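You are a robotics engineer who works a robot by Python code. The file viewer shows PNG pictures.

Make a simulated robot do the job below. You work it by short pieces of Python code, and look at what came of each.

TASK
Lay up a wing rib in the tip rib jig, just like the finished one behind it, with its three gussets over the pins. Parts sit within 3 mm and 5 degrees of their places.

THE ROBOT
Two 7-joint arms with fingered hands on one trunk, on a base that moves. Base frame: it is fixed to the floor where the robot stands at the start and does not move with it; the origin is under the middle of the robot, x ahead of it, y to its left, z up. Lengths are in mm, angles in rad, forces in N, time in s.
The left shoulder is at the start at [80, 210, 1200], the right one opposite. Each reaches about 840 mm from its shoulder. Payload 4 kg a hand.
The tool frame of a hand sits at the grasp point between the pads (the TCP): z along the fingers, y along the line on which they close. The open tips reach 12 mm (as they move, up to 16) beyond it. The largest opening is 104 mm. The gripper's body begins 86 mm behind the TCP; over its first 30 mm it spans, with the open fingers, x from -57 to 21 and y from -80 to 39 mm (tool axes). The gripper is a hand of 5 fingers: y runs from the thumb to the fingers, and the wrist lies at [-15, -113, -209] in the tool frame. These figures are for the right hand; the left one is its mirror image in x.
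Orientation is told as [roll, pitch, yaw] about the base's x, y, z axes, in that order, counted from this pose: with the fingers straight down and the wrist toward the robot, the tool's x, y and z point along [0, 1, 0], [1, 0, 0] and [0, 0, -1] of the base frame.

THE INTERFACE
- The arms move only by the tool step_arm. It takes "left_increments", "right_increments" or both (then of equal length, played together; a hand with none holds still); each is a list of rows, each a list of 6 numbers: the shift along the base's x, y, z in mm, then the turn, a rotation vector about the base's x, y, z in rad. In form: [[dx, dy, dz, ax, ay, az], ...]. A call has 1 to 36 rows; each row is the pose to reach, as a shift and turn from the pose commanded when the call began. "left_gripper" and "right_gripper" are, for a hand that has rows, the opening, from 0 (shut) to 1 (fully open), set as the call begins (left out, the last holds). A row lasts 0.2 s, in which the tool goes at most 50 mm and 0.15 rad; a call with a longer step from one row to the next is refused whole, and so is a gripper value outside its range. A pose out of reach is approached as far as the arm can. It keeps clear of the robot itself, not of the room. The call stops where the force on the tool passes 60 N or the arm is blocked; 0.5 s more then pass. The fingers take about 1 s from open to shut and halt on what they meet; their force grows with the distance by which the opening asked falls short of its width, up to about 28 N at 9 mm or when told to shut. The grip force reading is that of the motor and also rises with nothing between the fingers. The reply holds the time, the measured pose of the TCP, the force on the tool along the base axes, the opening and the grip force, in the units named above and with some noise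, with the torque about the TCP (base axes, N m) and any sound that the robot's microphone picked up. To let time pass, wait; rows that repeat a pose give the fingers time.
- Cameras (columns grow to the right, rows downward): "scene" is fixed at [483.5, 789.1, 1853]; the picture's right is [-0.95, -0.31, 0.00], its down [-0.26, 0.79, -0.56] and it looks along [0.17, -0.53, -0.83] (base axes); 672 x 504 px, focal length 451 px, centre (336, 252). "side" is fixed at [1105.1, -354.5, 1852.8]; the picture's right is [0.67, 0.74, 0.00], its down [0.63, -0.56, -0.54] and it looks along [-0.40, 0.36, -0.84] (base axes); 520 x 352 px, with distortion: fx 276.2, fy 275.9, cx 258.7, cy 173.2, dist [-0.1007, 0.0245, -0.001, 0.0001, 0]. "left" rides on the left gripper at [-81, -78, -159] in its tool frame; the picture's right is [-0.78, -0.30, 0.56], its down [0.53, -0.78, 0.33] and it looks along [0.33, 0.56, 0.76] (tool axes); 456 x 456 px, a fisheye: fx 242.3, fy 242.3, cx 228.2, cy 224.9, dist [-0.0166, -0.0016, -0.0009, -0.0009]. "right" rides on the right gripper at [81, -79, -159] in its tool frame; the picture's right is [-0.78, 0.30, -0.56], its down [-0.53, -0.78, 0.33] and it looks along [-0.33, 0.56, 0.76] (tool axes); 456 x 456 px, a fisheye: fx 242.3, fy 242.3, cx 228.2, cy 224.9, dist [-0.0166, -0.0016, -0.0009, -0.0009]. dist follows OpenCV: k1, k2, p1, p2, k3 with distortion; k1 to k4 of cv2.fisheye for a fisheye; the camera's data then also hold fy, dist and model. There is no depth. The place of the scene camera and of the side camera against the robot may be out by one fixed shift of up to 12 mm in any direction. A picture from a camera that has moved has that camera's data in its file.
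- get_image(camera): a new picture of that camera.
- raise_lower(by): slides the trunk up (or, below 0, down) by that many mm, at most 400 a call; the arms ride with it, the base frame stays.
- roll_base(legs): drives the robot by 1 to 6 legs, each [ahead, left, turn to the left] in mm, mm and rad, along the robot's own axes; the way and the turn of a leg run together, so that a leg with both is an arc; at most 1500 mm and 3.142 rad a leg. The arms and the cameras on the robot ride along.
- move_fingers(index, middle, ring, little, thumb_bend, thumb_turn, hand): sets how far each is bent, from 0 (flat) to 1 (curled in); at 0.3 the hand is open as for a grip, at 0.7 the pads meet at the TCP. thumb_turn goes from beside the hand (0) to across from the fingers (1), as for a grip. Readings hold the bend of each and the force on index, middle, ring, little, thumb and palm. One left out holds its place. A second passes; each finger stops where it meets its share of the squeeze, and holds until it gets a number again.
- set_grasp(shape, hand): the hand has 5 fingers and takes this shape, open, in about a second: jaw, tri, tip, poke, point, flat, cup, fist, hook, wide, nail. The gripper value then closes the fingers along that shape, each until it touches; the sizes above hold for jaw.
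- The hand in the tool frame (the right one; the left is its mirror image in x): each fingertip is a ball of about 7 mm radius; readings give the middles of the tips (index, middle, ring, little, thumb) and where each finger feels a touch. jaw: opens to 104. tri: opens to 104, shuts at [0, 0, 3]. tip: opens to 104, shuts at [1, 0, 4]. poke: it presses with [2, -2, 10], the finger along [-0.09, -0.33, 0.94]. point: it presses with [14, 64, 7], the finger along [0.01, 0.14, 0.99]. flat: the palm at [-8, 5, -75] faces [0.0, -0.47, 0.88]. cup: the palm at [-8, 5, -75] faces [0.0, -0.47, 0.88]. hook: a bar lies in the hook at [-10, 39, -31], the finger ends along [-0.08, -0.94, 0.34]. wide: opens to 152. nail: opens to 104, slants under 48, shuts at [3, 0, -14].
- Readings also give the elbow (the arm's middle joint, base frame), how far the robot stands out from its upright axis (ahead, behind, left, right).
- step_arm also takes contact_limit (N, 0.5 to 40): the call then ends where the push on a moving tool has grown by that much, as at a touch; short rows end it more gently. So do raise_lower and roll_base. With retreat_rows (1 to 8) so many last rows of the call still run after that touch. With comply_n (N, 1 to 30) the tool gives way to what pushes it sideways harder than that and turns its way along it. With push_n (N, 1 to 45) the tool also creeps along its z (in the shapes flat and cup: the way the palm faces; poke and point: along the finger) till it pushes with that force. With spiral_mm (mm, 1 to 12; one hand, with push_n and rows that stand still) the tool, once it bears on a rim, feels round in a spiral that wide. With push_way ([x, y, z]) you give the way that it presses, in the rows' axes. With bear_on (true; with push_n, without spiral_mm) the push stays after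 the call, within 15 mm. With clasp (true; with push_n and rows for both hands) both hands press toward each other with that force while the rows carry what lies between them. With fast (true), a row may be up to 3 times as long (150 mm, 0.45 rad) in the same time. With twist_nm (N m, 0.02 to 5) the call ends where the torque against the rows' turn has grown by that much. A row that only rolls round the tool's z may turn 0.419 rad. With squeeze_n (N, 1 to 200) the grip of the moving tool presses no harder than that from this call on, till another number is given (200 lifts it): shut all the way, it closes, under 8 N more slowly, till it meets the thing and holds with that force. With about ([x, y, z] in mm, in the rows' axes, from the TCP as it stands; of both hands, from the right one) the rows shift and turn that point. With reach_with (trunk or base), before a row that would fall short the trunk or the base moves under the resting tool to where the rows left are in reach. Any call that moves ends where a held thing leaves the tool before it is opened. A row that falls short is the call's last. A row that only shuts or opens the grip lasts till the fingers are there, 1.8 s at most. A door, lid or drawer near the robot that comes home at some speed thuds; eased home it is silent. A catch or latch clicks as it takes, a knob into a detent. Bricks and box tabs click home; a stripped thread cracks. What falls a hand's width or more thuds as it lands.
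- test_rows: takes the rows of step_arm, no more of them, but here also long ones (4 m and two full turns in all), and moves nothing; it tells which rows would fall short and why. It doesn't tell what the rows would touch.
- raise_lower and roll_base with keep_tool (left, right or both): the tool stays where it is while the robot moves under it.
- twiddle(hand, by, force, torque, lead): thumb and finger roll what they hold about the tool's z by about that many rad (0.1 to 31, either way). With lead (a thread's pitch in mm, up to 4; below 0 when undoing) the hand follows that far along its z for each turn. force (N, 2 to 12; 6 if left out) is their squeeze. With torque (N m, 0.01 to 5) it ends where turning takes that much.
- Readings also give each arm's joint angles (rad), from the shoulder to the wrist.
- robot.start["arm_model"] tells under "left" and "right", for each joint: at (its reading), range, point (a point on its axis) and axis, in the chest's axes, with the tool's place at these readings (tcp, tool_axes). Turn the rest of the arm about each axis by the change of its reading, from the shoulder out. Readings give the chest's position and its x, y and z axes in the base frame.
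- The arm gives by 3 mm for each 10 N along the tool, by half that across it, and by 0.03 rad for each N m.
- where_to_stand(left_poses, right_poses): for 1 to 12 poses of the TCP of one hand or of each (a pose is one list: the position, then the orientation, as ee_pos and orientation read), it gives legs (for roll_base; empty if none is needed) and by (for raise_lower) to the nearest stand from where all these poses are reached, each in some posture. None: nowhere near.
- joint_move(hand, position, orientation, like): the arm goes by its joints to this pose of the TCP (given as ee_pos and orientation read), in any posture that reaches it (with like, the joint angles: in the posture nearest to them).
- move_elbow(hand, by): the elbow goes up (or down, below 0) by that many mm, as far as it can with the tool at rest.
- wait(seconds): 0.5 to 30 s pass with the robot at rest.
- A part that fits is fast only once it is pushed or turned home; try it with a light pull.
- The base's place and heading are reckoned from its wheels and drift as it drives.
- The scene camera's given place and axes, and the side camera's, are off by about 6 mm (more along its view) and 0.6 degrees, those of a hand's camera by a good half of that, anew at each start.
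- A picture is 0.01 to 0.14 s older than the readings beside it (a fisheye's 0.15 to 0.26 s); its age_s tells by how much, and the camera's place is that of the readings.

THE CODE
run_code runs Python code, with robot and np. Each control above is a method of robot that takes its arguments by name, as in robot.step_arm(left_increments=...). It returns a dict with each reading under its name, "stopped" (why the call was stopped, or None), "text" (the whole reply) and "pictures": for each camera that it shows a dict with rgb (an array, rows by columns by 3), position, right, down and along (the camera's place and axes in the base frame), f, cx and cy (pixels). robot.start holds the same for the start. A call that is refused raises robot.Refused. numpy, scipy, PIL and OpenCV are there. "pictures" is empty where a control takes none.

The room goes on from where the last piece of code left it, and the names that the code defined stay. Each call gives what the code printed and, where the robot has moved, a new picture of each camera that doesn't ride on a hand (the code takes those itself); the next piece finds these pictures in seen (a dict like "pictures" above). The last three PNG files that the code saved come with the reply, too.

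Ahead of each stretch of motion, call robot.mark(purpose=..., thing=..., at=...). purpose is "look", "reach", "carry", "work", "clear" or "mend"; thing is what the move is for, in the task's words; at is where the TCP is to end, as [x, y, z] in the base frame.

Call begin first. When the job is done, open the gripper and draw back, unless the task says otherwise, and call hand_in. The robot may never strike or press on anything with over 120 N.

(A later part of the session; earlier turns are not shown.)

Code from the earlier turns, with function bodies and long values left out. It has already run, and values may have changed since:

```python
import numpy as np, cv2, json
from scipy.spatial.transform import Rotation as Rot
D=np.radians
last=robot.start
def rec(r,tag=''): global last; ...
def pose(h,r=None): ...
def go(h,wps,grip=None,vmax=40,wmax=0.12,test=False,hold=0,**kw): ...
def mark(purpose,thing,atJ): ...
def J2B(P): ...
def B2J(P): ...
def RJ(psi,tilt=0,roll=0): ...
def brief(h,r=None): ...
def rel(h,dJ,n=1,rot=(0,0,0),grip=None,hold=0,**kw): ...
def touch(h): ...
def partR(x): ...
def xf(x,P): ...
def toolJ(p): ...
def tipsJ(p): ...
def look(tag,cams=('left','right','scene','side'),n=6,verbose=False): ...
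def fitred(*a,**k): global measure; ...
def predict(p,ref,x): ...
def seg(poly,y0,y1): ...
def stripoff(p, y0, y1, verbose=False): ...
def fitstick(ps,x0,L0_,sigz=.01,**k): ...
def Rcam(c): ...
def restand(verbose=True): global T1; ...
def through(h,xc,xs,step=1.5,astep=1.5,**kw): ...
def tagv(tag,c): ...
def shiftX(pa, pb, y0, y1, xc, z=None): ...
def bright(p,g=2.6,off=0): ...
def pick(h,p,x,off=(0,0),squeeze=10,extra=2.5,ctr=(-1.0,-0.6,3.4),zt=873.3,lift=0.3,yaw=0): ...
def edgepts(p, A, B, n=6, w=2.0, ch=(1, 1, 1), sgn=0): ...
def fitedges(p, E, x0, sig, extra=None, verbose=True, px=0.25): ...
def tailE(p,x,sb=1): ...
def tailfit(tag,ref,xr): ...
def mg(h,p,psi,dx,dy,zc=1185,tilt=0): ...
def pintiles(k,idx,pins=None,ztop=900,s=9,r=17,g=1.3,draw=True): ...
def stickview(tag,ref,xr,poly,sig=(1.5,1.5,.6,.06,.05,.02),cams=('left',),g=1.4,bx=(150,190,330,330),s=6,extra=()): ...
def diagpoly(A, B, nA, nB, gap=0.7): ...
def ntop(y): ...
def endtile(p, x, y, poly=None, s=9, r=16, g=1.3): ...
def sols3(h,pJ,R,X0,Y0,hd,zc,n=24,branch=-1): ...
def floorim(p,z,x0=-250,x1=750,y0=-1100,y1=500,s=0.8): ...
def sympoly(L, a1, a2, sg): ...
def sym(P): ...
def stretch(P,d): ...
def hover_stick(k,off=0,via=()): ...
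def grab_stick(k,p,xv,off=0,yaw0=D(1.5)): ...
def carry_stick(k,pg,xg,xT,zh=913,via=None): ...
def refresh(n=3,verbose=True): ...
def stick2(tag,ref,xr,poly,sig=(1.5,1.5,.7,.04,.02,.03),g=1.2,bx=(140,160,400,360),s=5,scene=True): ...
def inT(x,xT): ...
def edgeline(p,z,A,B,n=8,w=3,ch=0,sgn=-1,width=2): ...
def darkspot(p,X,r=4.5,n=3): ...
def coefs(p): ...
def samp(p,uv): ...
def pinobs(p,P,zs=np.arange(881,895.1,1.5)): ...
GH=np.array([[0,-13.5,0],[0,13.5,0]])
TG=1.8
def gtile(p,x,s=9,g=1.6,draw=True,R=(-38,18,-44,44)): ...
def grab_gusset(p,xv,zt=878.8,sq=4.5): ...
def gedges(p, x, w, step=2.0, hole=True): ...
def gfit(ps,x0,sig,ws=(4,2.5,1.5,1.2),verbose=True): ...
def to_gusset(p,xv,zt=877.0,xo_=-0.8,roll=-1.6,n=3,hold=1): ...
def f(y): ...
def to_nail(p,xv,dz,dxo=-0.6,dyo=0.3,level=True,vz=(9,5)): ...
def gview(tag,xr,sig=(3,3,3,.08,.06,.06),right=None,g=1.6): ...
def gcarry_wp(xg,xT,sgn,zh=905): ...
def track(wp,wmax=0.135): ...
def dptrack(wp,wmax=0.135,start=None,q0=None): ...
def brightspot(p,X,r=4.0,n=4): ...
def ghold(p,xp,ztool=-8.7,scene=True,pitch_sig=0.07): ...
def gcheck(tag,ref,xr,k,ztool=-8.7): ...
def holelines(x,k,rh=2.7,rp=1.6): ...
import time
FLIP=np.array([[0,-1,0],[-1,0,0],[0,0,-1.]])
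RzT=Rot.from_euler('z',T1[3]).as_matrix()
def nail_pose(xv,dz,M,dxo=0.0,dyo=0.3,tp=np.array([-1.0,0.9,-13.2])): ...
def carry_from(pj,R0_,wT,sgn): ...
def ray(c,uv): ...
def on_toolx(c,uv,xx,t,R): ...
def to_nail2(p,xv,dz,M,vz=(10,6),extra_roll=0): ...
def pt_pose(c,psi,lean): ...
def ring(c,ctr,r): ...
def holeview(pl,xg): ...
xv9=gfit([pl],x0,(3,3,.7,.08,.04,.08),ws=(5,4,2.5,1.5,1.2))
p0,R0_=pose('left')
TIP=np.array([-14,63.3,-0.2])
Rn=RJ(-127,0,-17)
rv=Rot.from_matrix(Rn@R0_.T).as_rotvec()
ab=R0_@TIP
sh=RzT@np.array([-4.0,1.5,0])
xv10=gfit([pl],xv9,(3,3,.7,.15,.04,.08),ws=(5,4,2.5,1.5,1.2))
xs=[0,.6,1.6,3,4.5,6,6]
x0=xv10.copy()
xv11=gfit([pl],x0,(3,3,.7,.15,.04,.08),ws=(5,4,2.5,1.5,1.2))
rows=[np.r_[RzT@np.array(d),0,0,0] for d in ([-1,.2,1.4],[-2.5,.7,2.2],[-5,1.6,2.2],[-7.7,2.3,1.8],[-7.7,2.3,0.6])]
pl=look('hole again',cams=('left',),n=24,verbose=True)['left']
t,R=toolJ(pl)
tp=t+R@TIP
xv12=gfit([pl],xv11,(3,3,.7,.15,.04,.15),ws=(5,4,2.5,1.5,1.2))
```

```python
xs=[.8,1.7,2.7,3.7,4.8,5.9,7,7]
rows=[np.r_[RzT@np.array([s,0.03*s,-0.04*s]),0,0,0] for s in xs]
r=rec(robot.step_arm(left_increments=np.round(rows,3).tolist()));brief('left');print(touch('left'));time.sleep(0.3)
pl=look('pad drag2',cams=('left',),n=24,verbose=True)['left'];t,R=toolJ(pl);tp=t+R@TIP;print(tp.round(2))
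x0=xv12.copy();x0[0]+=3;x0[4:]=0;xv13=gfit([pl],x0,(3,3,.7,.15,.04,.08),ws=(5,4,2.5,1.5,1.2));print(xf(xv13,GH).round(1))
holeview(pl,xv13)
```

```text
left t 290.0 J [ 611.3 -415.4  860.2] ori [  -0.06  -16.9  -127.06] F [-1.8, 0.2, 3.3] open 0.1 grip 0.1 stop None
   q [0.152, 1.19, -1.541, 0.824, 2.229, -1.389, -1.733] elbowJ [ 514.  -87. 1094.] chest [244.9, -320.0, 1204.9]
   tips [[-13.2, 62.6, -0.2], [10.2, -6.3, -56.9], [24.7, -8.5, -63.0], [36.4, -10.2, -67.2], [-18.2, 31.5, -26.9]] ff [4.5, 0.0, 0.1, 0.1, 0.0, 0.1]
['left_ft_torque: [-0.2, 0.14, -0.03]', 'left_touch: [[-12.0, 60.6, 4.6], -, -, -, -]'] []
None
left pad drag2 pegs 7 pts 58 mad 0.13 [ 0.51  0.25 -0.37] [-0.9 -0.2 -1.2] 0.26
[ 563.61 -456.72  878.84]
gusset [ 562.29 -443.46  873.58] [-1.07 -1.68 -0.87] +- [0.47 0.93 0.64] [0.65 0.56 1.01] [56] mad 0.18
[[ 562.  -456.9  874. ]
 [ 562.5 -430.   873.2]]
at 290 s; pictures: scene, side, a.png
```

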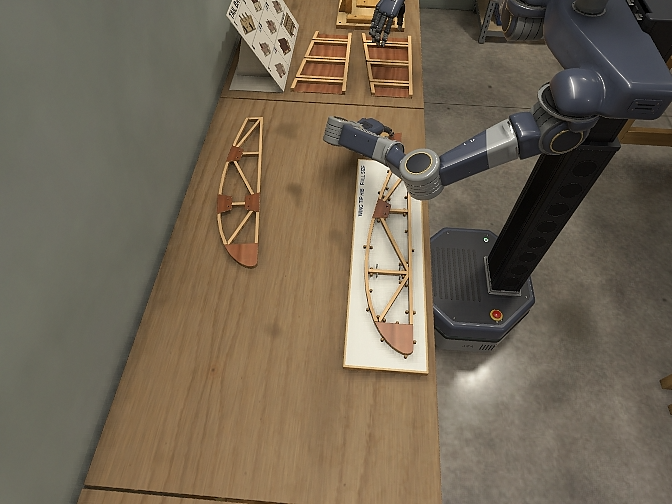

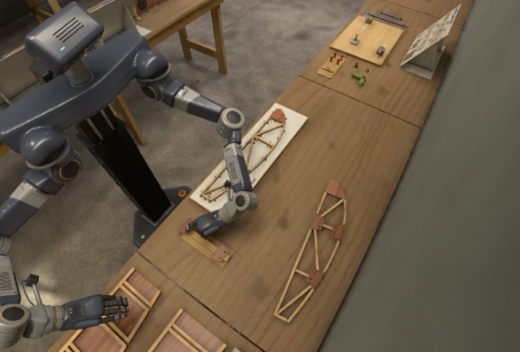

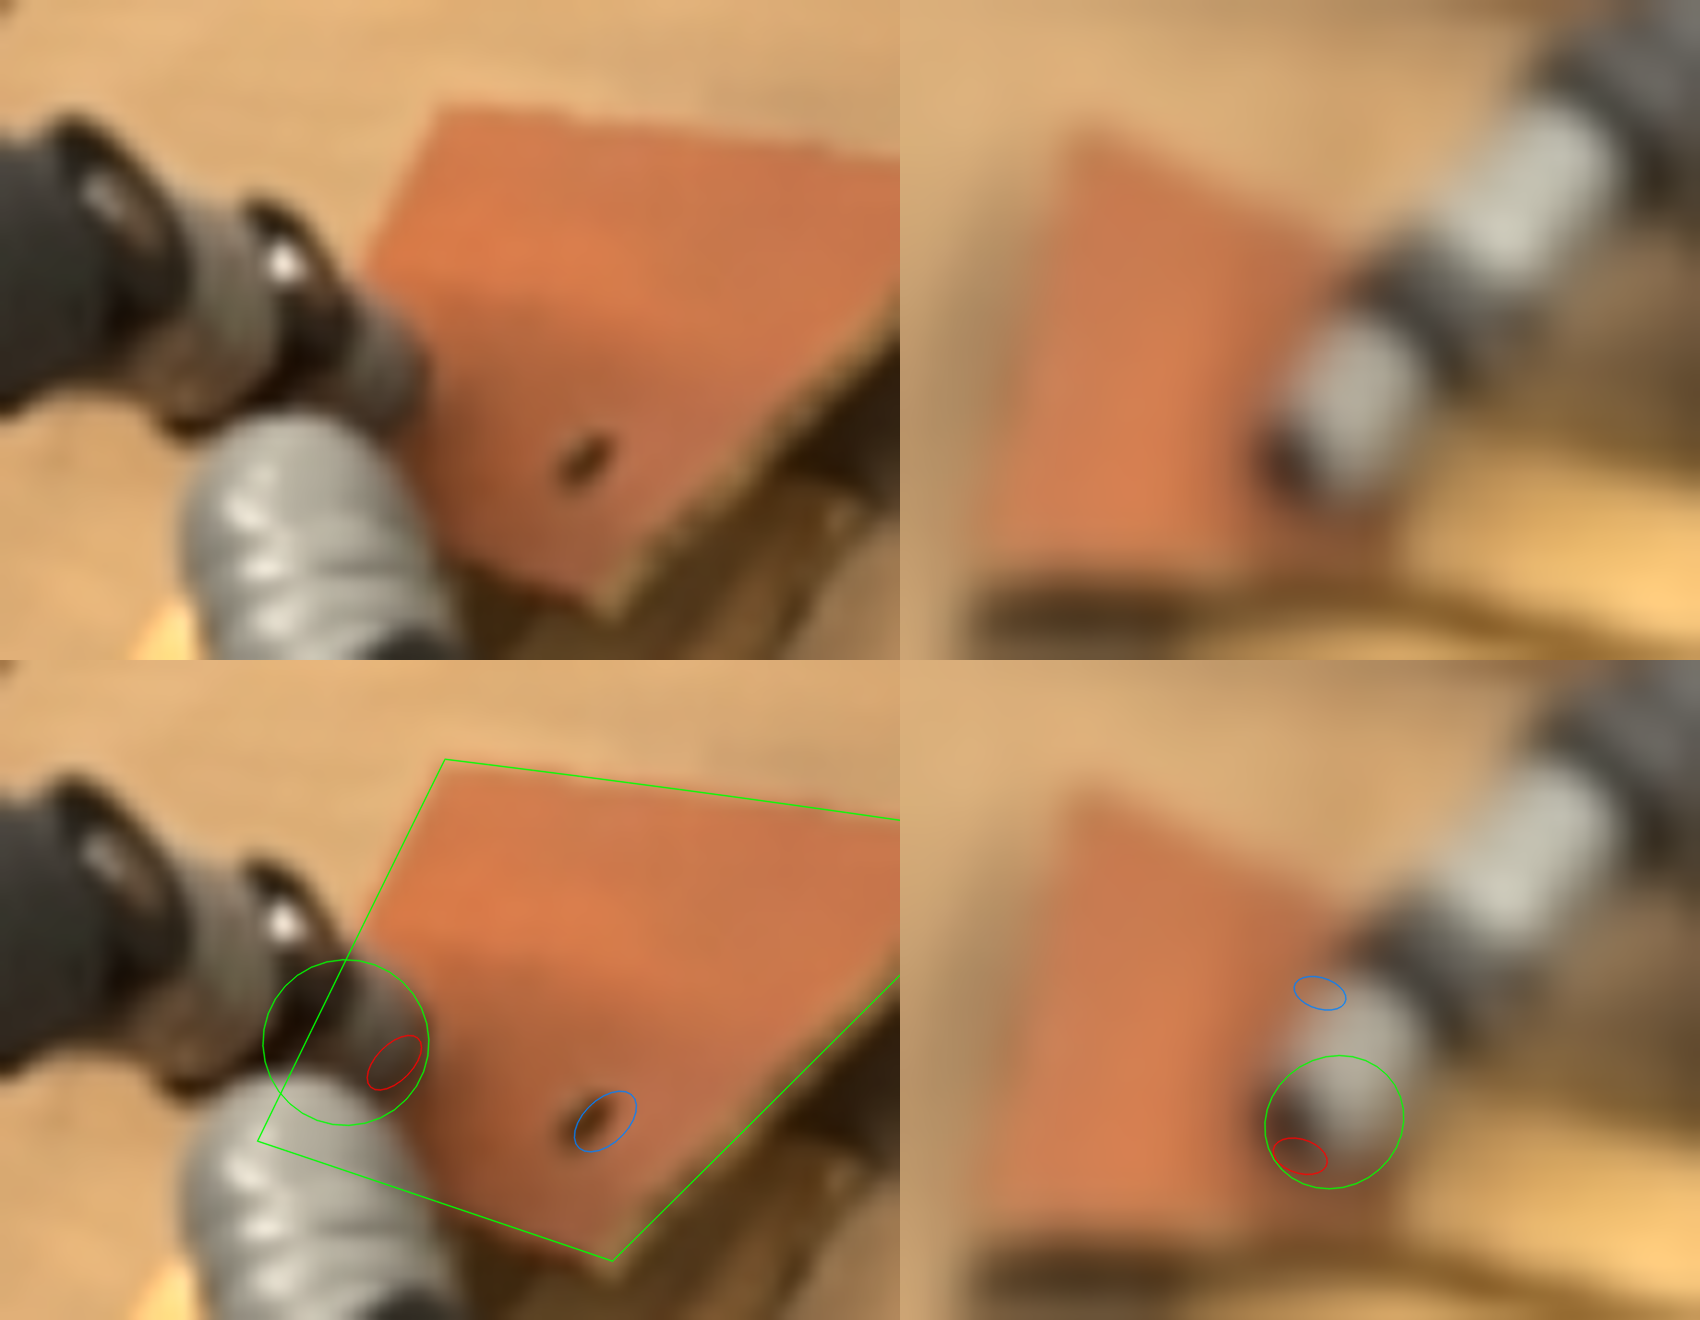

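```python
def dragstep(xs,dy,xprev,tag,**kw):
    rows=[np.r_[RzT@np.array([s,dy*s/xs[-1],0]),0,0,0] for s in xs]
    rec(robot.step_arm(left_increments=np.round(rows,3).tolist(),**kw));brief('left');print(touch('left'));time.sleep(0.3)
    p=look(tag,cams=('left',),n=12,verbose=True)['left'];t,R=toolJ(p);tp=t+R@TIP
    x0=xprev.copy();x0[:2]=tp[:2]+[-2.5,13.3];x0[4:]=0;x=gfit([p],x0,(3,3,.7,.15,.04,.08),ws=(5,4,2.5,1.5,1.2));print(tp.round(1),xf(x,GH).round(1))
    return p,x,tp
pl,xv14,tp=dragstep([1.2,2.7,4.5,6.5,8.5,10.5,12,12],-0.8,xv13,'pad drag3',push_n=3.5)
if np.linalg.norm((tp-xf(xv14,GH)[0])[:2])<3.2:
    rem=596.5-xv14[0]
    pl,xv14,tp=dragstep(list(rem*np.array([.1,.24,.4,.56,.72,.87,1,1])),-445.5-xv14[1],xv14,'pad drag4',push_n=3.5)
holeview(pl,xv14)
```

```text
left t 292.1 J [ 622.6 -417.5  859.6] ori [   0.    -17.07 -127.01] F [-1.9, -0.5, 4.9] open 96.1 grip 0.1 stop None
   q [0.108, 1.196, -1.518, 0.737, 2.236, -1.426, -1.766] elbowJ [ 514.  -97. 1096.] chest [244.6, -320.0, 1204.9]
   tips [[-14.2, 62.4, -0.4], [10.2, -6.3, -56.9], [24.7, -8.5, -63.0], [36.4, -10.2, -67.2], [-18.2, 31.5, -26.9]] ff [6.0, 0.0, 0.1, 0.0, 0.1, 0.0]
['left_ft_torque: [-0.26, 0.14, -0.09]', 'left_touch: [[-12.6, 59.8, 3.6], -, -, -, -]'] []
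None
left pad drag3 pegs 7 pts 59 mad 0.15 [-0.9   1.35  0.42] [-1.1 -0.9 -0.9] 0.21
gusset [ 576.31 -443.12  873.44] [-1.24 -1.24 -0.3 ] +- [0.48 1.15 0.67] [0.73 0.69 1.29] [53] mad 0.19
[ 576.2 -458.   878.5] [[ 576.  -456.6  873.7]
 [ 576.6 -429.6  873.2]]
left t 294.2 J [ 642.3 -419.6  860.8] ori [  -0.11  -17.19 -127.01] F [-1.5, -0.1, 5.1] open 0.0 grip 0.1 stop None
   q [0.024, 1.213, -1.482, 0.569, 2.246, -1.491, -1.827] elbowJ [ 517. -121. 1097.] chest [244.8, -320.0, 1204.9]
   tips [[-14.2, 62.4, -0.4], [10.2, -6.3, -56.9], [24.7, -8.5, -63.0], [36.4, -10.2, -67.2], [-18.2, 31.5, -26.9]] ff [6.0, 0.0, 0.0, 0.1, 0.0, 0.0]
['left_ft_torque: [-0.27, 0.15, -0.09]', 'left_touch: [[-12.3, 59.7, 3.8], -, -, -, -]'] []
None
left pad drag4 pegs 7 pts 58 mad 0.13 [0.82 1.52 0.47] [-1.4 -0.7 -1.4] 0.25
gusset [ 594.46 -448.64  873.38] [-1.22  0.16 -0.95] +- [0.48 0.96 0.65] [0.72 0.55 1.07] [55] mad 0.17
[ 595.4 -460.3  878.5] [[ 594.2 -462.1  873.3]
 [ 594.7 -435.1  873.4]]
at 294 s; pictures: scene, side, a.png
```

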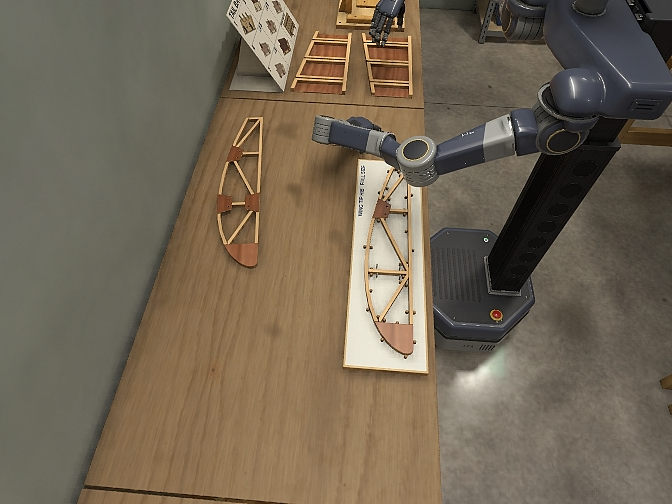

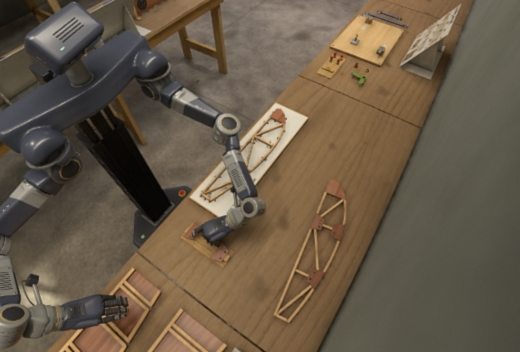

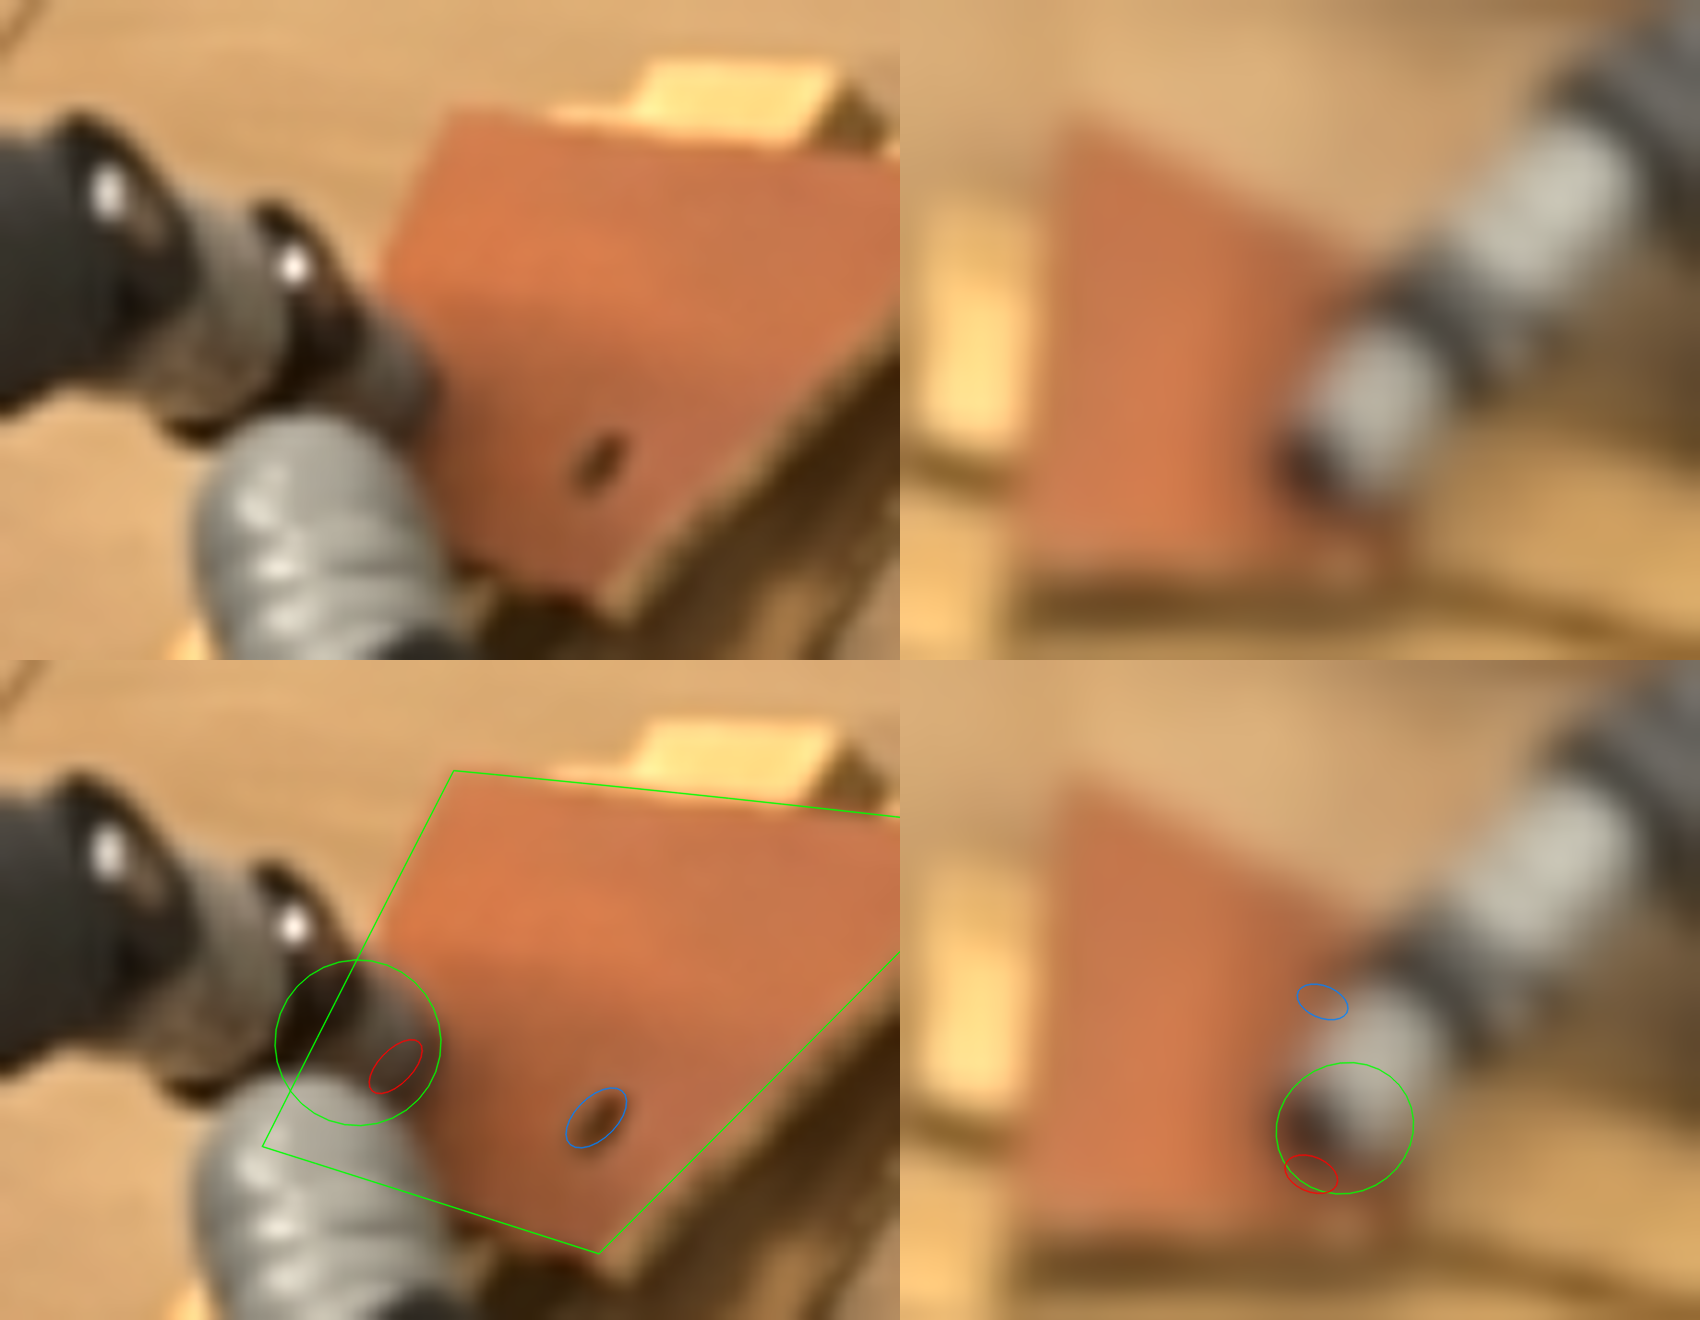

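```python
xg=np.array([595,-446.5,873.4,D(-1.2),0,0]);wh=nail_pose(xg,42,FLIP);wg=nail_pose(xg,0,FLIP);p0,R0_=pose('left');pj=B2J(p0)
Ri=lambda s:(Rot.from_rotvec(s*Rot.from_matrix(wh[1]@R0_.T).as_rotvec())*Rot.from_matrix(R0_)).as_matrix()
wp=[(pj+[-1,0,14],R0_,10),((pj+wh[0])/2+[0,0,12],Ri(.45),30),(wh[0]+[-1,1,0],wh[1],30)]
dptrack(wp)
mark('reach','gusset',wg[0])
go('left',wp);brief('left')
rec(robot.set_grasp(shape='nail',hand='left'));brief('left');time.sleep(0.3)
pl,xg2=gview('g2 hover',xg,sig=(3,3,.7,.08,.02,.02),right=xg[None,:3])
```

```text
best 0.29
   0.45 [ 0.02  1.26 -1.65  0.55  2.42 -1.47 -1.87] [ 524. -124. 1116.]
   0.33 [-0.16  1.44 -1.91  0.54  2.53 -1.63 -2.08] [ 536. -178. 1173.]
   0.29 [-0.36  1.57 -2.17  0.58  2.55 -1.71 -2.35] [ 525. -239. 1217.]
   0.29 [-0.36  1.57 -2.17  0.58  2.55 -1.71 -2.35] [ 525. -239. 1217.]
left t 296.9 J [ 585.8 -446.4  904.7] ori [  -0.06    0.74 -181.15] F [-0.3, 0.1, -0.4] open 95.9 grip 0.1 stop None
   q [-0.293, 1.424, -1.637, 0.614, 2.033, -1.812, -2.227] elbowJ [ 532. -215. 1163.] chest [245.6, -320.7, 1205.0]
   tips [[-13.8, 63.3, 0.4], [10.2, -6.3, -56.9], [24.7, -8.5, -63.0], [36.4, -10.2, -67.2], [-18.2, 31.5, -26.9]] ff [0.0, 0.1, 0.1, 0.0, 0.0, 0.0]
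left t 297.8 J [ 586.1 -446.4  905.2] ori [  -0.06    0.74 -181.09] F [0.5, -0.5, 0.2] open 93.6 grip 0.1 stop None
   q [-0.293, 1.426, -1.635, 0.614, 2.033, -1.813, -2.225] elbowJ [ 531. -213. 1162.] chest [246.0, -321.2, 1204.7]
   tips [[0.1, 58.0, 2.1], [8.3, -4.7, -47.9], [25.7, -7.9, -57.4], [36.7, -9.3, -63.0], [-1.5, -55.5, 3.5]] ff [0.1, 0.0, 0.1, 0.0, 0.1, 0.1]
left g2 hover pegs 13 pts 93 mad 0.11 [-1.45  2.08  0.77] [-1.3 -1.2 -1.2] 0.16
tool [ 589.14 -447.66  905.45]
gusset [ 598.81 -446.05  873.38] [-0.02 -0.3   0.01] +- [0.35 0.38 0.65] [0.78 0.84 0.96] [42] mad 0.16
tips in gusset [[-67.6, -0.9, 29.1], [45.9, -1.1, 29.4]] intool [-1.71 -9.18 32.21]
at 301 s; pictures: scene, side, a.png, b.png
```

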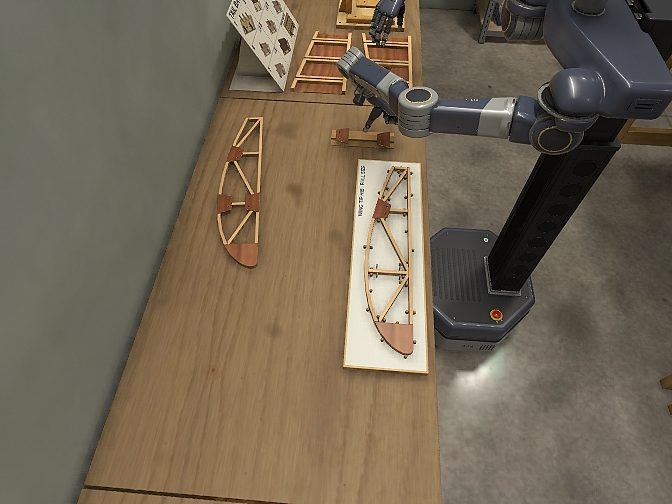

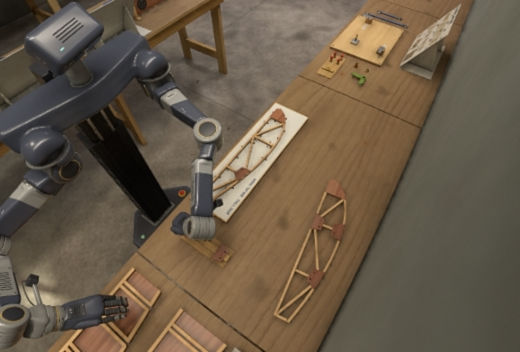

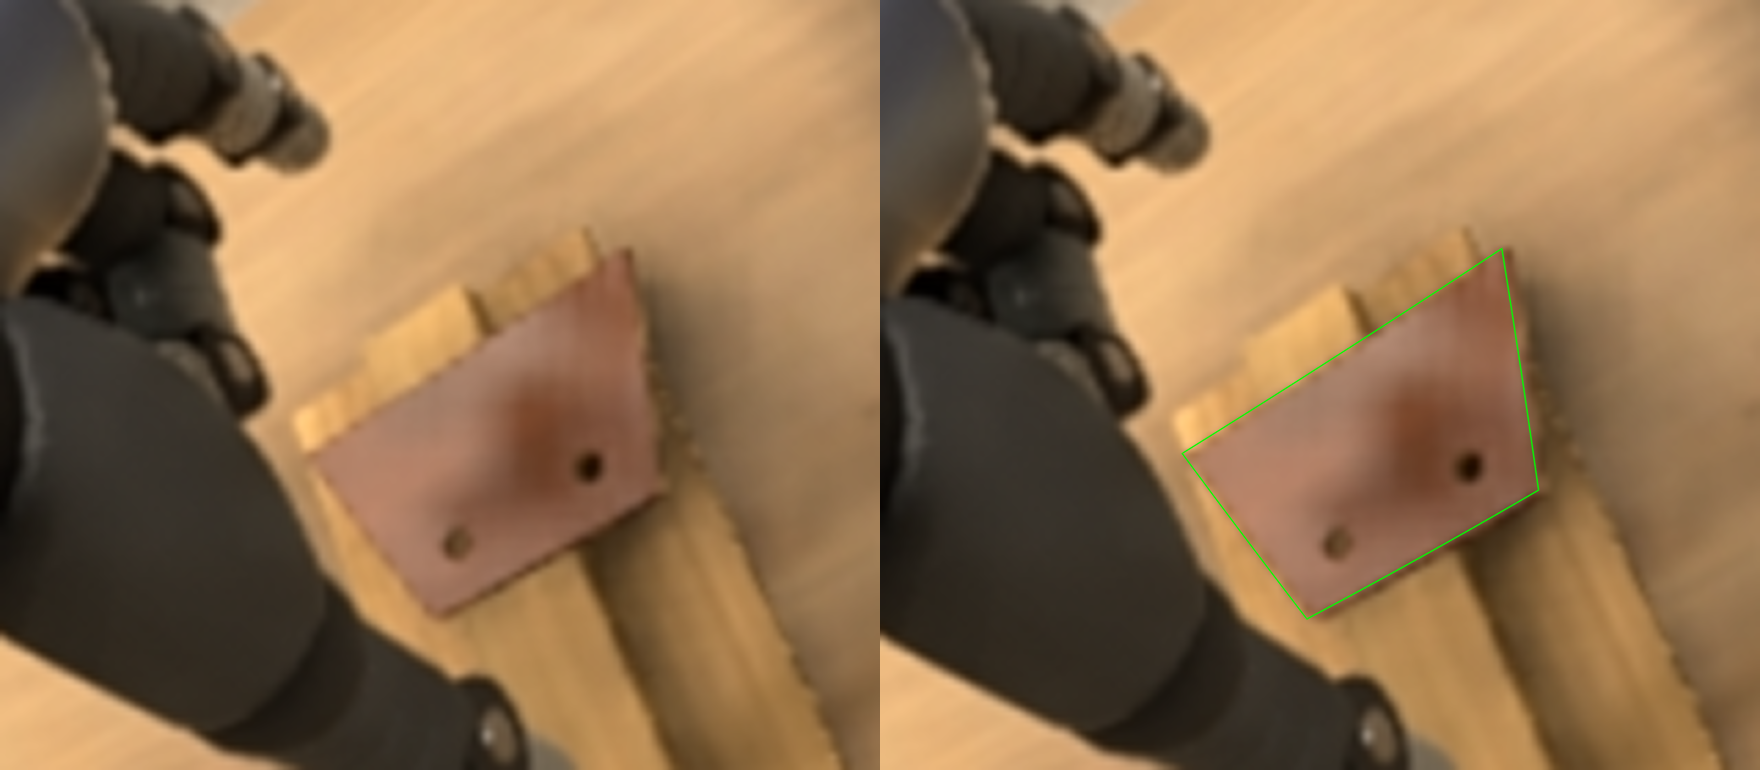

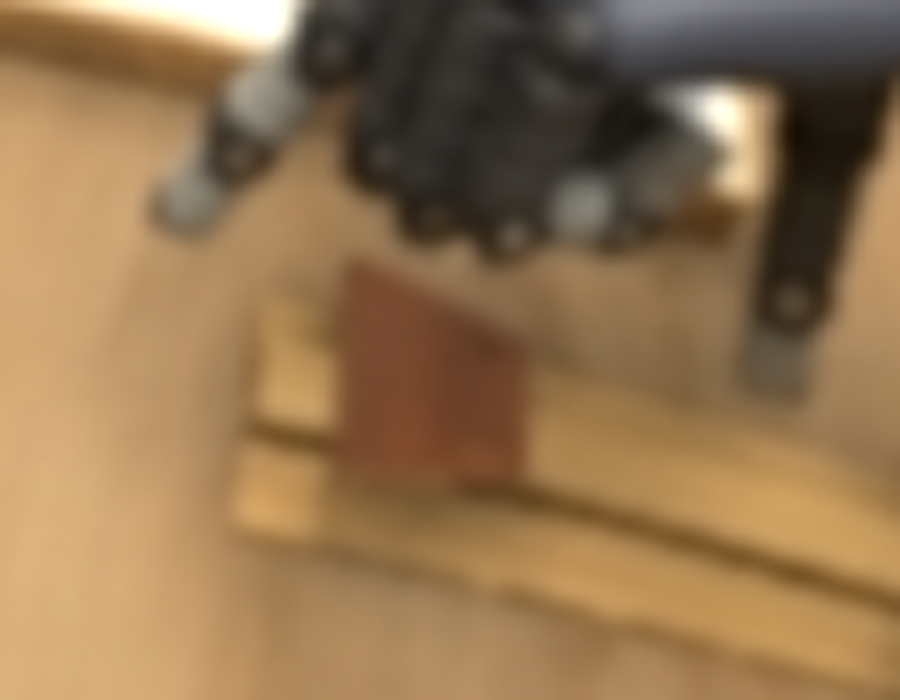

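```python
def to_nail3(p,xv,dz,M,grip=0.46,extra_roll=0.9,tpx=1.0):
    t,R=toolJ(p);Rt=partR(xv)@M@Rot.from_euler('x',D(extra_roll)).as_matrix();tp=np.array([tpx,1.5,-13.2])
    tt=xf(xv,[[-9.85,0,-TG+7.3+dz]])[0]-Rt@tp;d=tt-t;rv=Rot.from_matrix(Rt@R.T).as_rotvec();print(t.round(1),d.round(1),np.degrees(rv).round(1))
    p0,R0_=pose('left');pj=B2J(p0);Rn=Rot.from_rotvec(RzT@rv).as_matrix()@R0_
    go('left',[(pj+d*[1,1,.45],Rn,4.5 if grip is not None else 9),(pj+d,Rn,6)],hold=1,grip=grip);brief('left')
xg2[4:]=0;xg2[2]=873.4
to_nail3(pl,xg2,4.0,FLIP);time.sleep(0.3)
pl,xg3=gview('g2 low',xg2,sig=(2,2,.7,.05,.02,.02),right=xg[None,:3]);print(tipsJ(pl)[[0,4]].round(1))
```

```text
[ 589.1 -447.7  905.4] [  1.5   2.6 -35.7] [-0.1 -0.1  0.9]
left t 305.2 J [ 587.3 -443.5  867.7] ori [   0.46    0.69 -180.58] F [0.4, -0.9, -0.1] open 48.3 grip 0.0 stop None
   q [-0.307, 1.358, -1.634, 0.564, 1.993, -1.768, -2.276] elbowJ [ 524. -215. 1145.] chest [245.9, -321.2, 1204.7]
   tips [[-0.8, 30.7, -14.2], [8.4, -3.9, -47.1], [24.4, -7.8, -55.8], [36.2, -8.0, -62.2], [-1.1, -30.8, -13.9]] ff [0.0, 0.1, 0.0, 0.0, 0.0, 0.1]
left g2 low pegs 11 pts 75 mad 0.12 [-0.3   1.24 -1.53] [-1.4  1.2 -2.5] 0.16
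tool [ 590.59 -444.82  869.58]
gusset [ 599.11 -444.3   873.56] [ 0.29 -0.04  0.33] +- [0.48 0.39 0.63] [0.88 0.93 0.99] [44] mad 0.33
tips in gusset [[-39.4, 0.8, 9.6], [22.1, 0.3, 10.4]] intool [-0.57 -8.56 -3.88]
[[ 559.7 -443.7  883.4]
 [ 621.2 -443.9  883.8]]
at 305 s; pictures: scene, side, a.png, b.png
```

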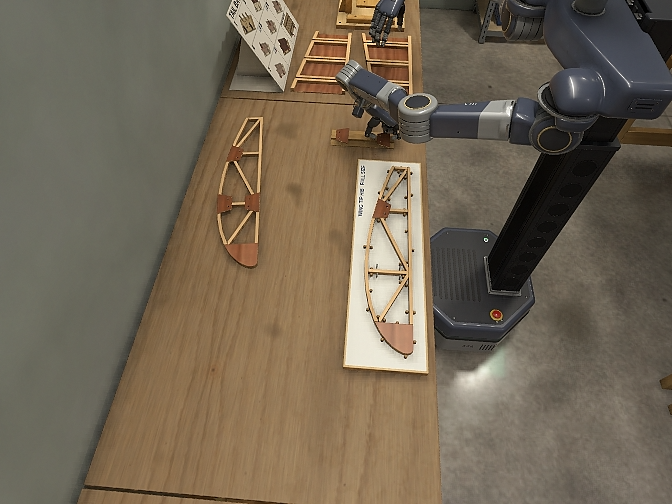

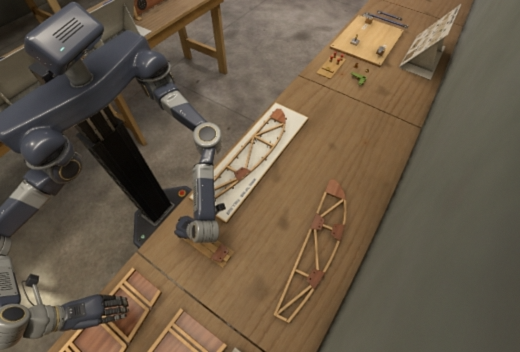

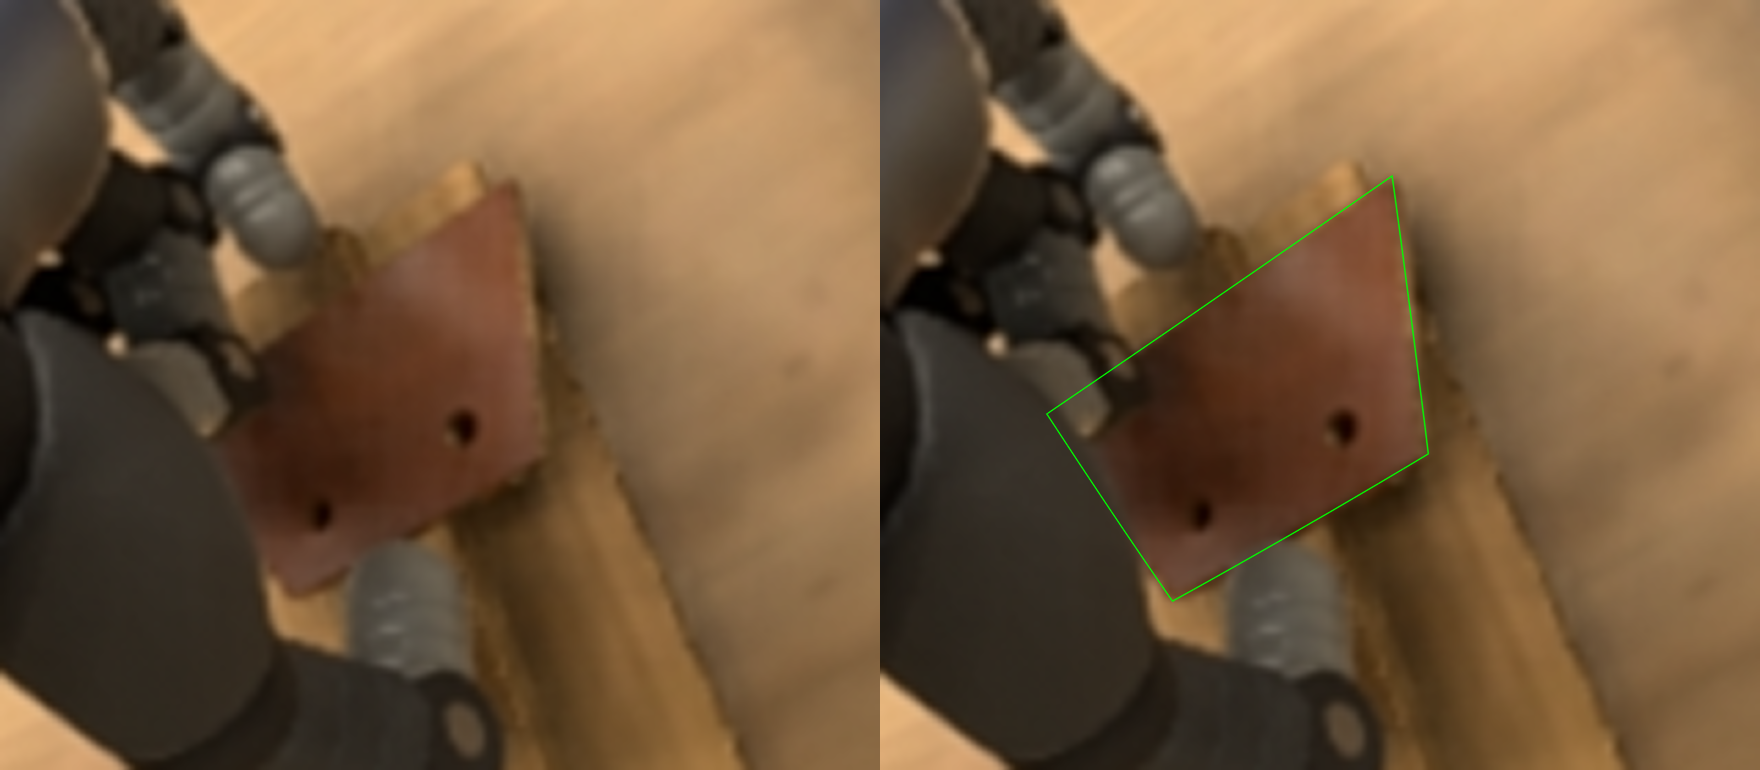

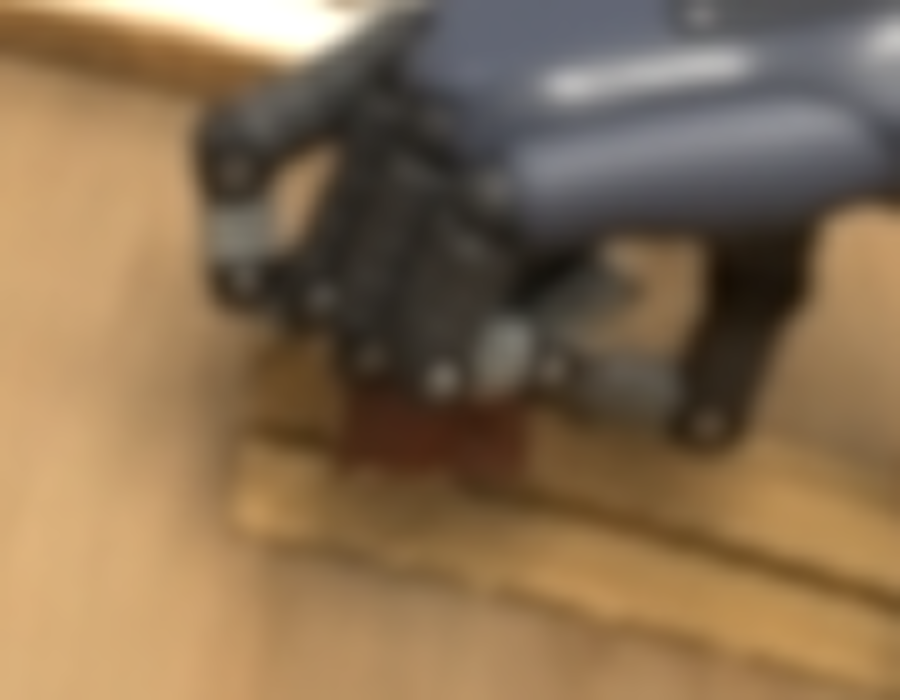

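```python
rows=[np.r_[RzT@np.array([0.2,0,z]),0,0,0] for z in (-1.8,-3.0,-3.0,-3.0)]
rec(robot.step_arm(left_increments=np.round(rows,3).tolist(),push_n=3));brief('left');print(touch('left'))
```

```text
left t 306.2 J [ 588.3 -442.4  866.2] ori [   0.46    0.69 -180.58] F [0.2, -1.6, 4.4] open 47.6 grip 0.1 stop None
   q [-0.311, 1.351, -1.632, 0.553, 1.986, -1.765, -2.285] elbowJ [ 526. -219. 1140.] chest [245.6, -321.4, 1204.7]
   tips [[-0.8, 30.7, -14.2], [8.4, -3.9, -47.1], [24.4, -7.8, -55.8], [36.2, -8.0, -62.2], [-1.1, -30.8, -13.9]] ff [2.2, 0.1, 0.0, 0.0, 2.0, 0.1]
['left_mean force: [0.35, -0.96, 4.8]', 'left_ft_torque: [-0.04, 0.0, 0.0]', 'left_touch: [[-5.3, 27.6, -7.3], -, -, -, [2.9, -25.3, -6.5]]'] []
None
at 306 s; pictures: scene, side
```

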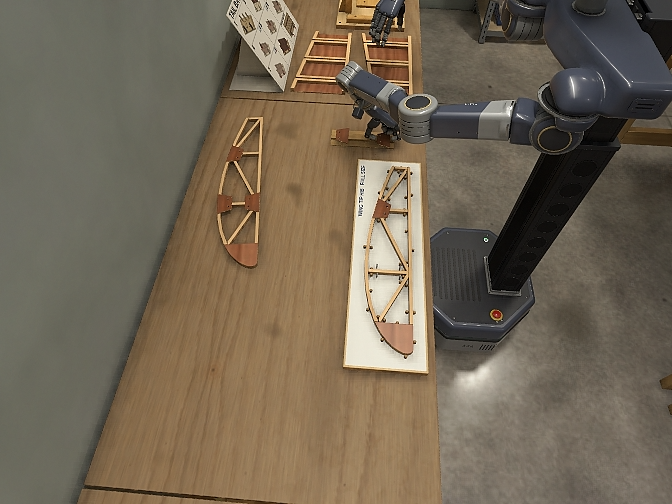

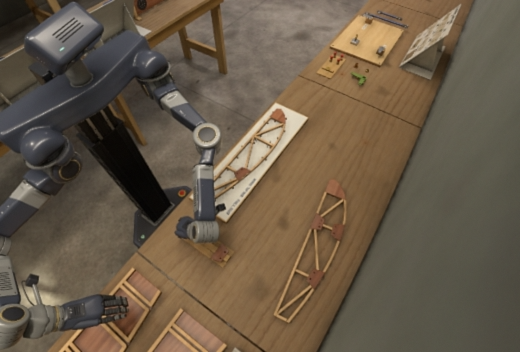

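```python
rel('left',(0,0,0),n=2,push_n=3,grip=0,squeeze_n=5);brief('left');print(touch('left'))
if min(np.array(last['left_finger forces'])[[0,4]])<3.8:
    rel('left',(0,0,0),n=4,push_n=3);brief('left');print(touch('left'))
time.sleep(0.3)
pl,xg4=gview('g2 shut',xg3,sig=(2,2,.7,.05,.03,.03),right=xg[None,:3]);print(tipsJ(pl)[[0,4]].round(1))
```

```text
left t 307.4 J [ 589.2 -442.8  865.6] ori [   0.23    0.8  -180.23] F [-0.7, 0.4, 1.6] open 34.8 grip 5.0 stop None
   q [-0.309, 1.351, -1.632, 0.553, 1.984, -1.763, -2.278] elbowJ [ 526. -219. 1140.] chest [245.9, -321.1, 1204.7]
   tips [[-2.4, 24.4, -14.3], [8.8, -4.4, -50.3], [24.9, -6.5, -57.8], [36.4, -7.3, -64.1], [-2.3, -25.7, -15.6]] ff [5.5, 0.0, 0.0, 0.0, 4.3, 0.0]
['left_mean force: [-0.57, 0.12, 2.3]', 'left_ft_torque: [0.0, 0.04, 0.01]', 'left_touch: [[0.1, 19.0, -8.6], -, -, -, [0.9, -20.7, -8.7]]'] []
None
left g2 shut pegs 10 pts 71 mad 0.14 [-0.16  0.78 -0.18] [-0.6 -0.3  0.5] 0.22
tool [ 590.09 -444.84  865.34]
gusset [ 600.28 -444.63  873.53] [ 0.35 -0.08  0.51] +- [0.49 0.42 0.68] [1.14 1.55 1.56] [30] mad 0.27
tips in gusset [[-34.8, 2.6, 5.4], [15.2, 1.9, 7.9]] intool [ -0.22 -10.31  -8.03]
[[ 565.5 -442.3  879.3]
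 [ 615.6 -442.6  881.3]]
at 307 s; pictures: scene, side, a.png, b.png
```

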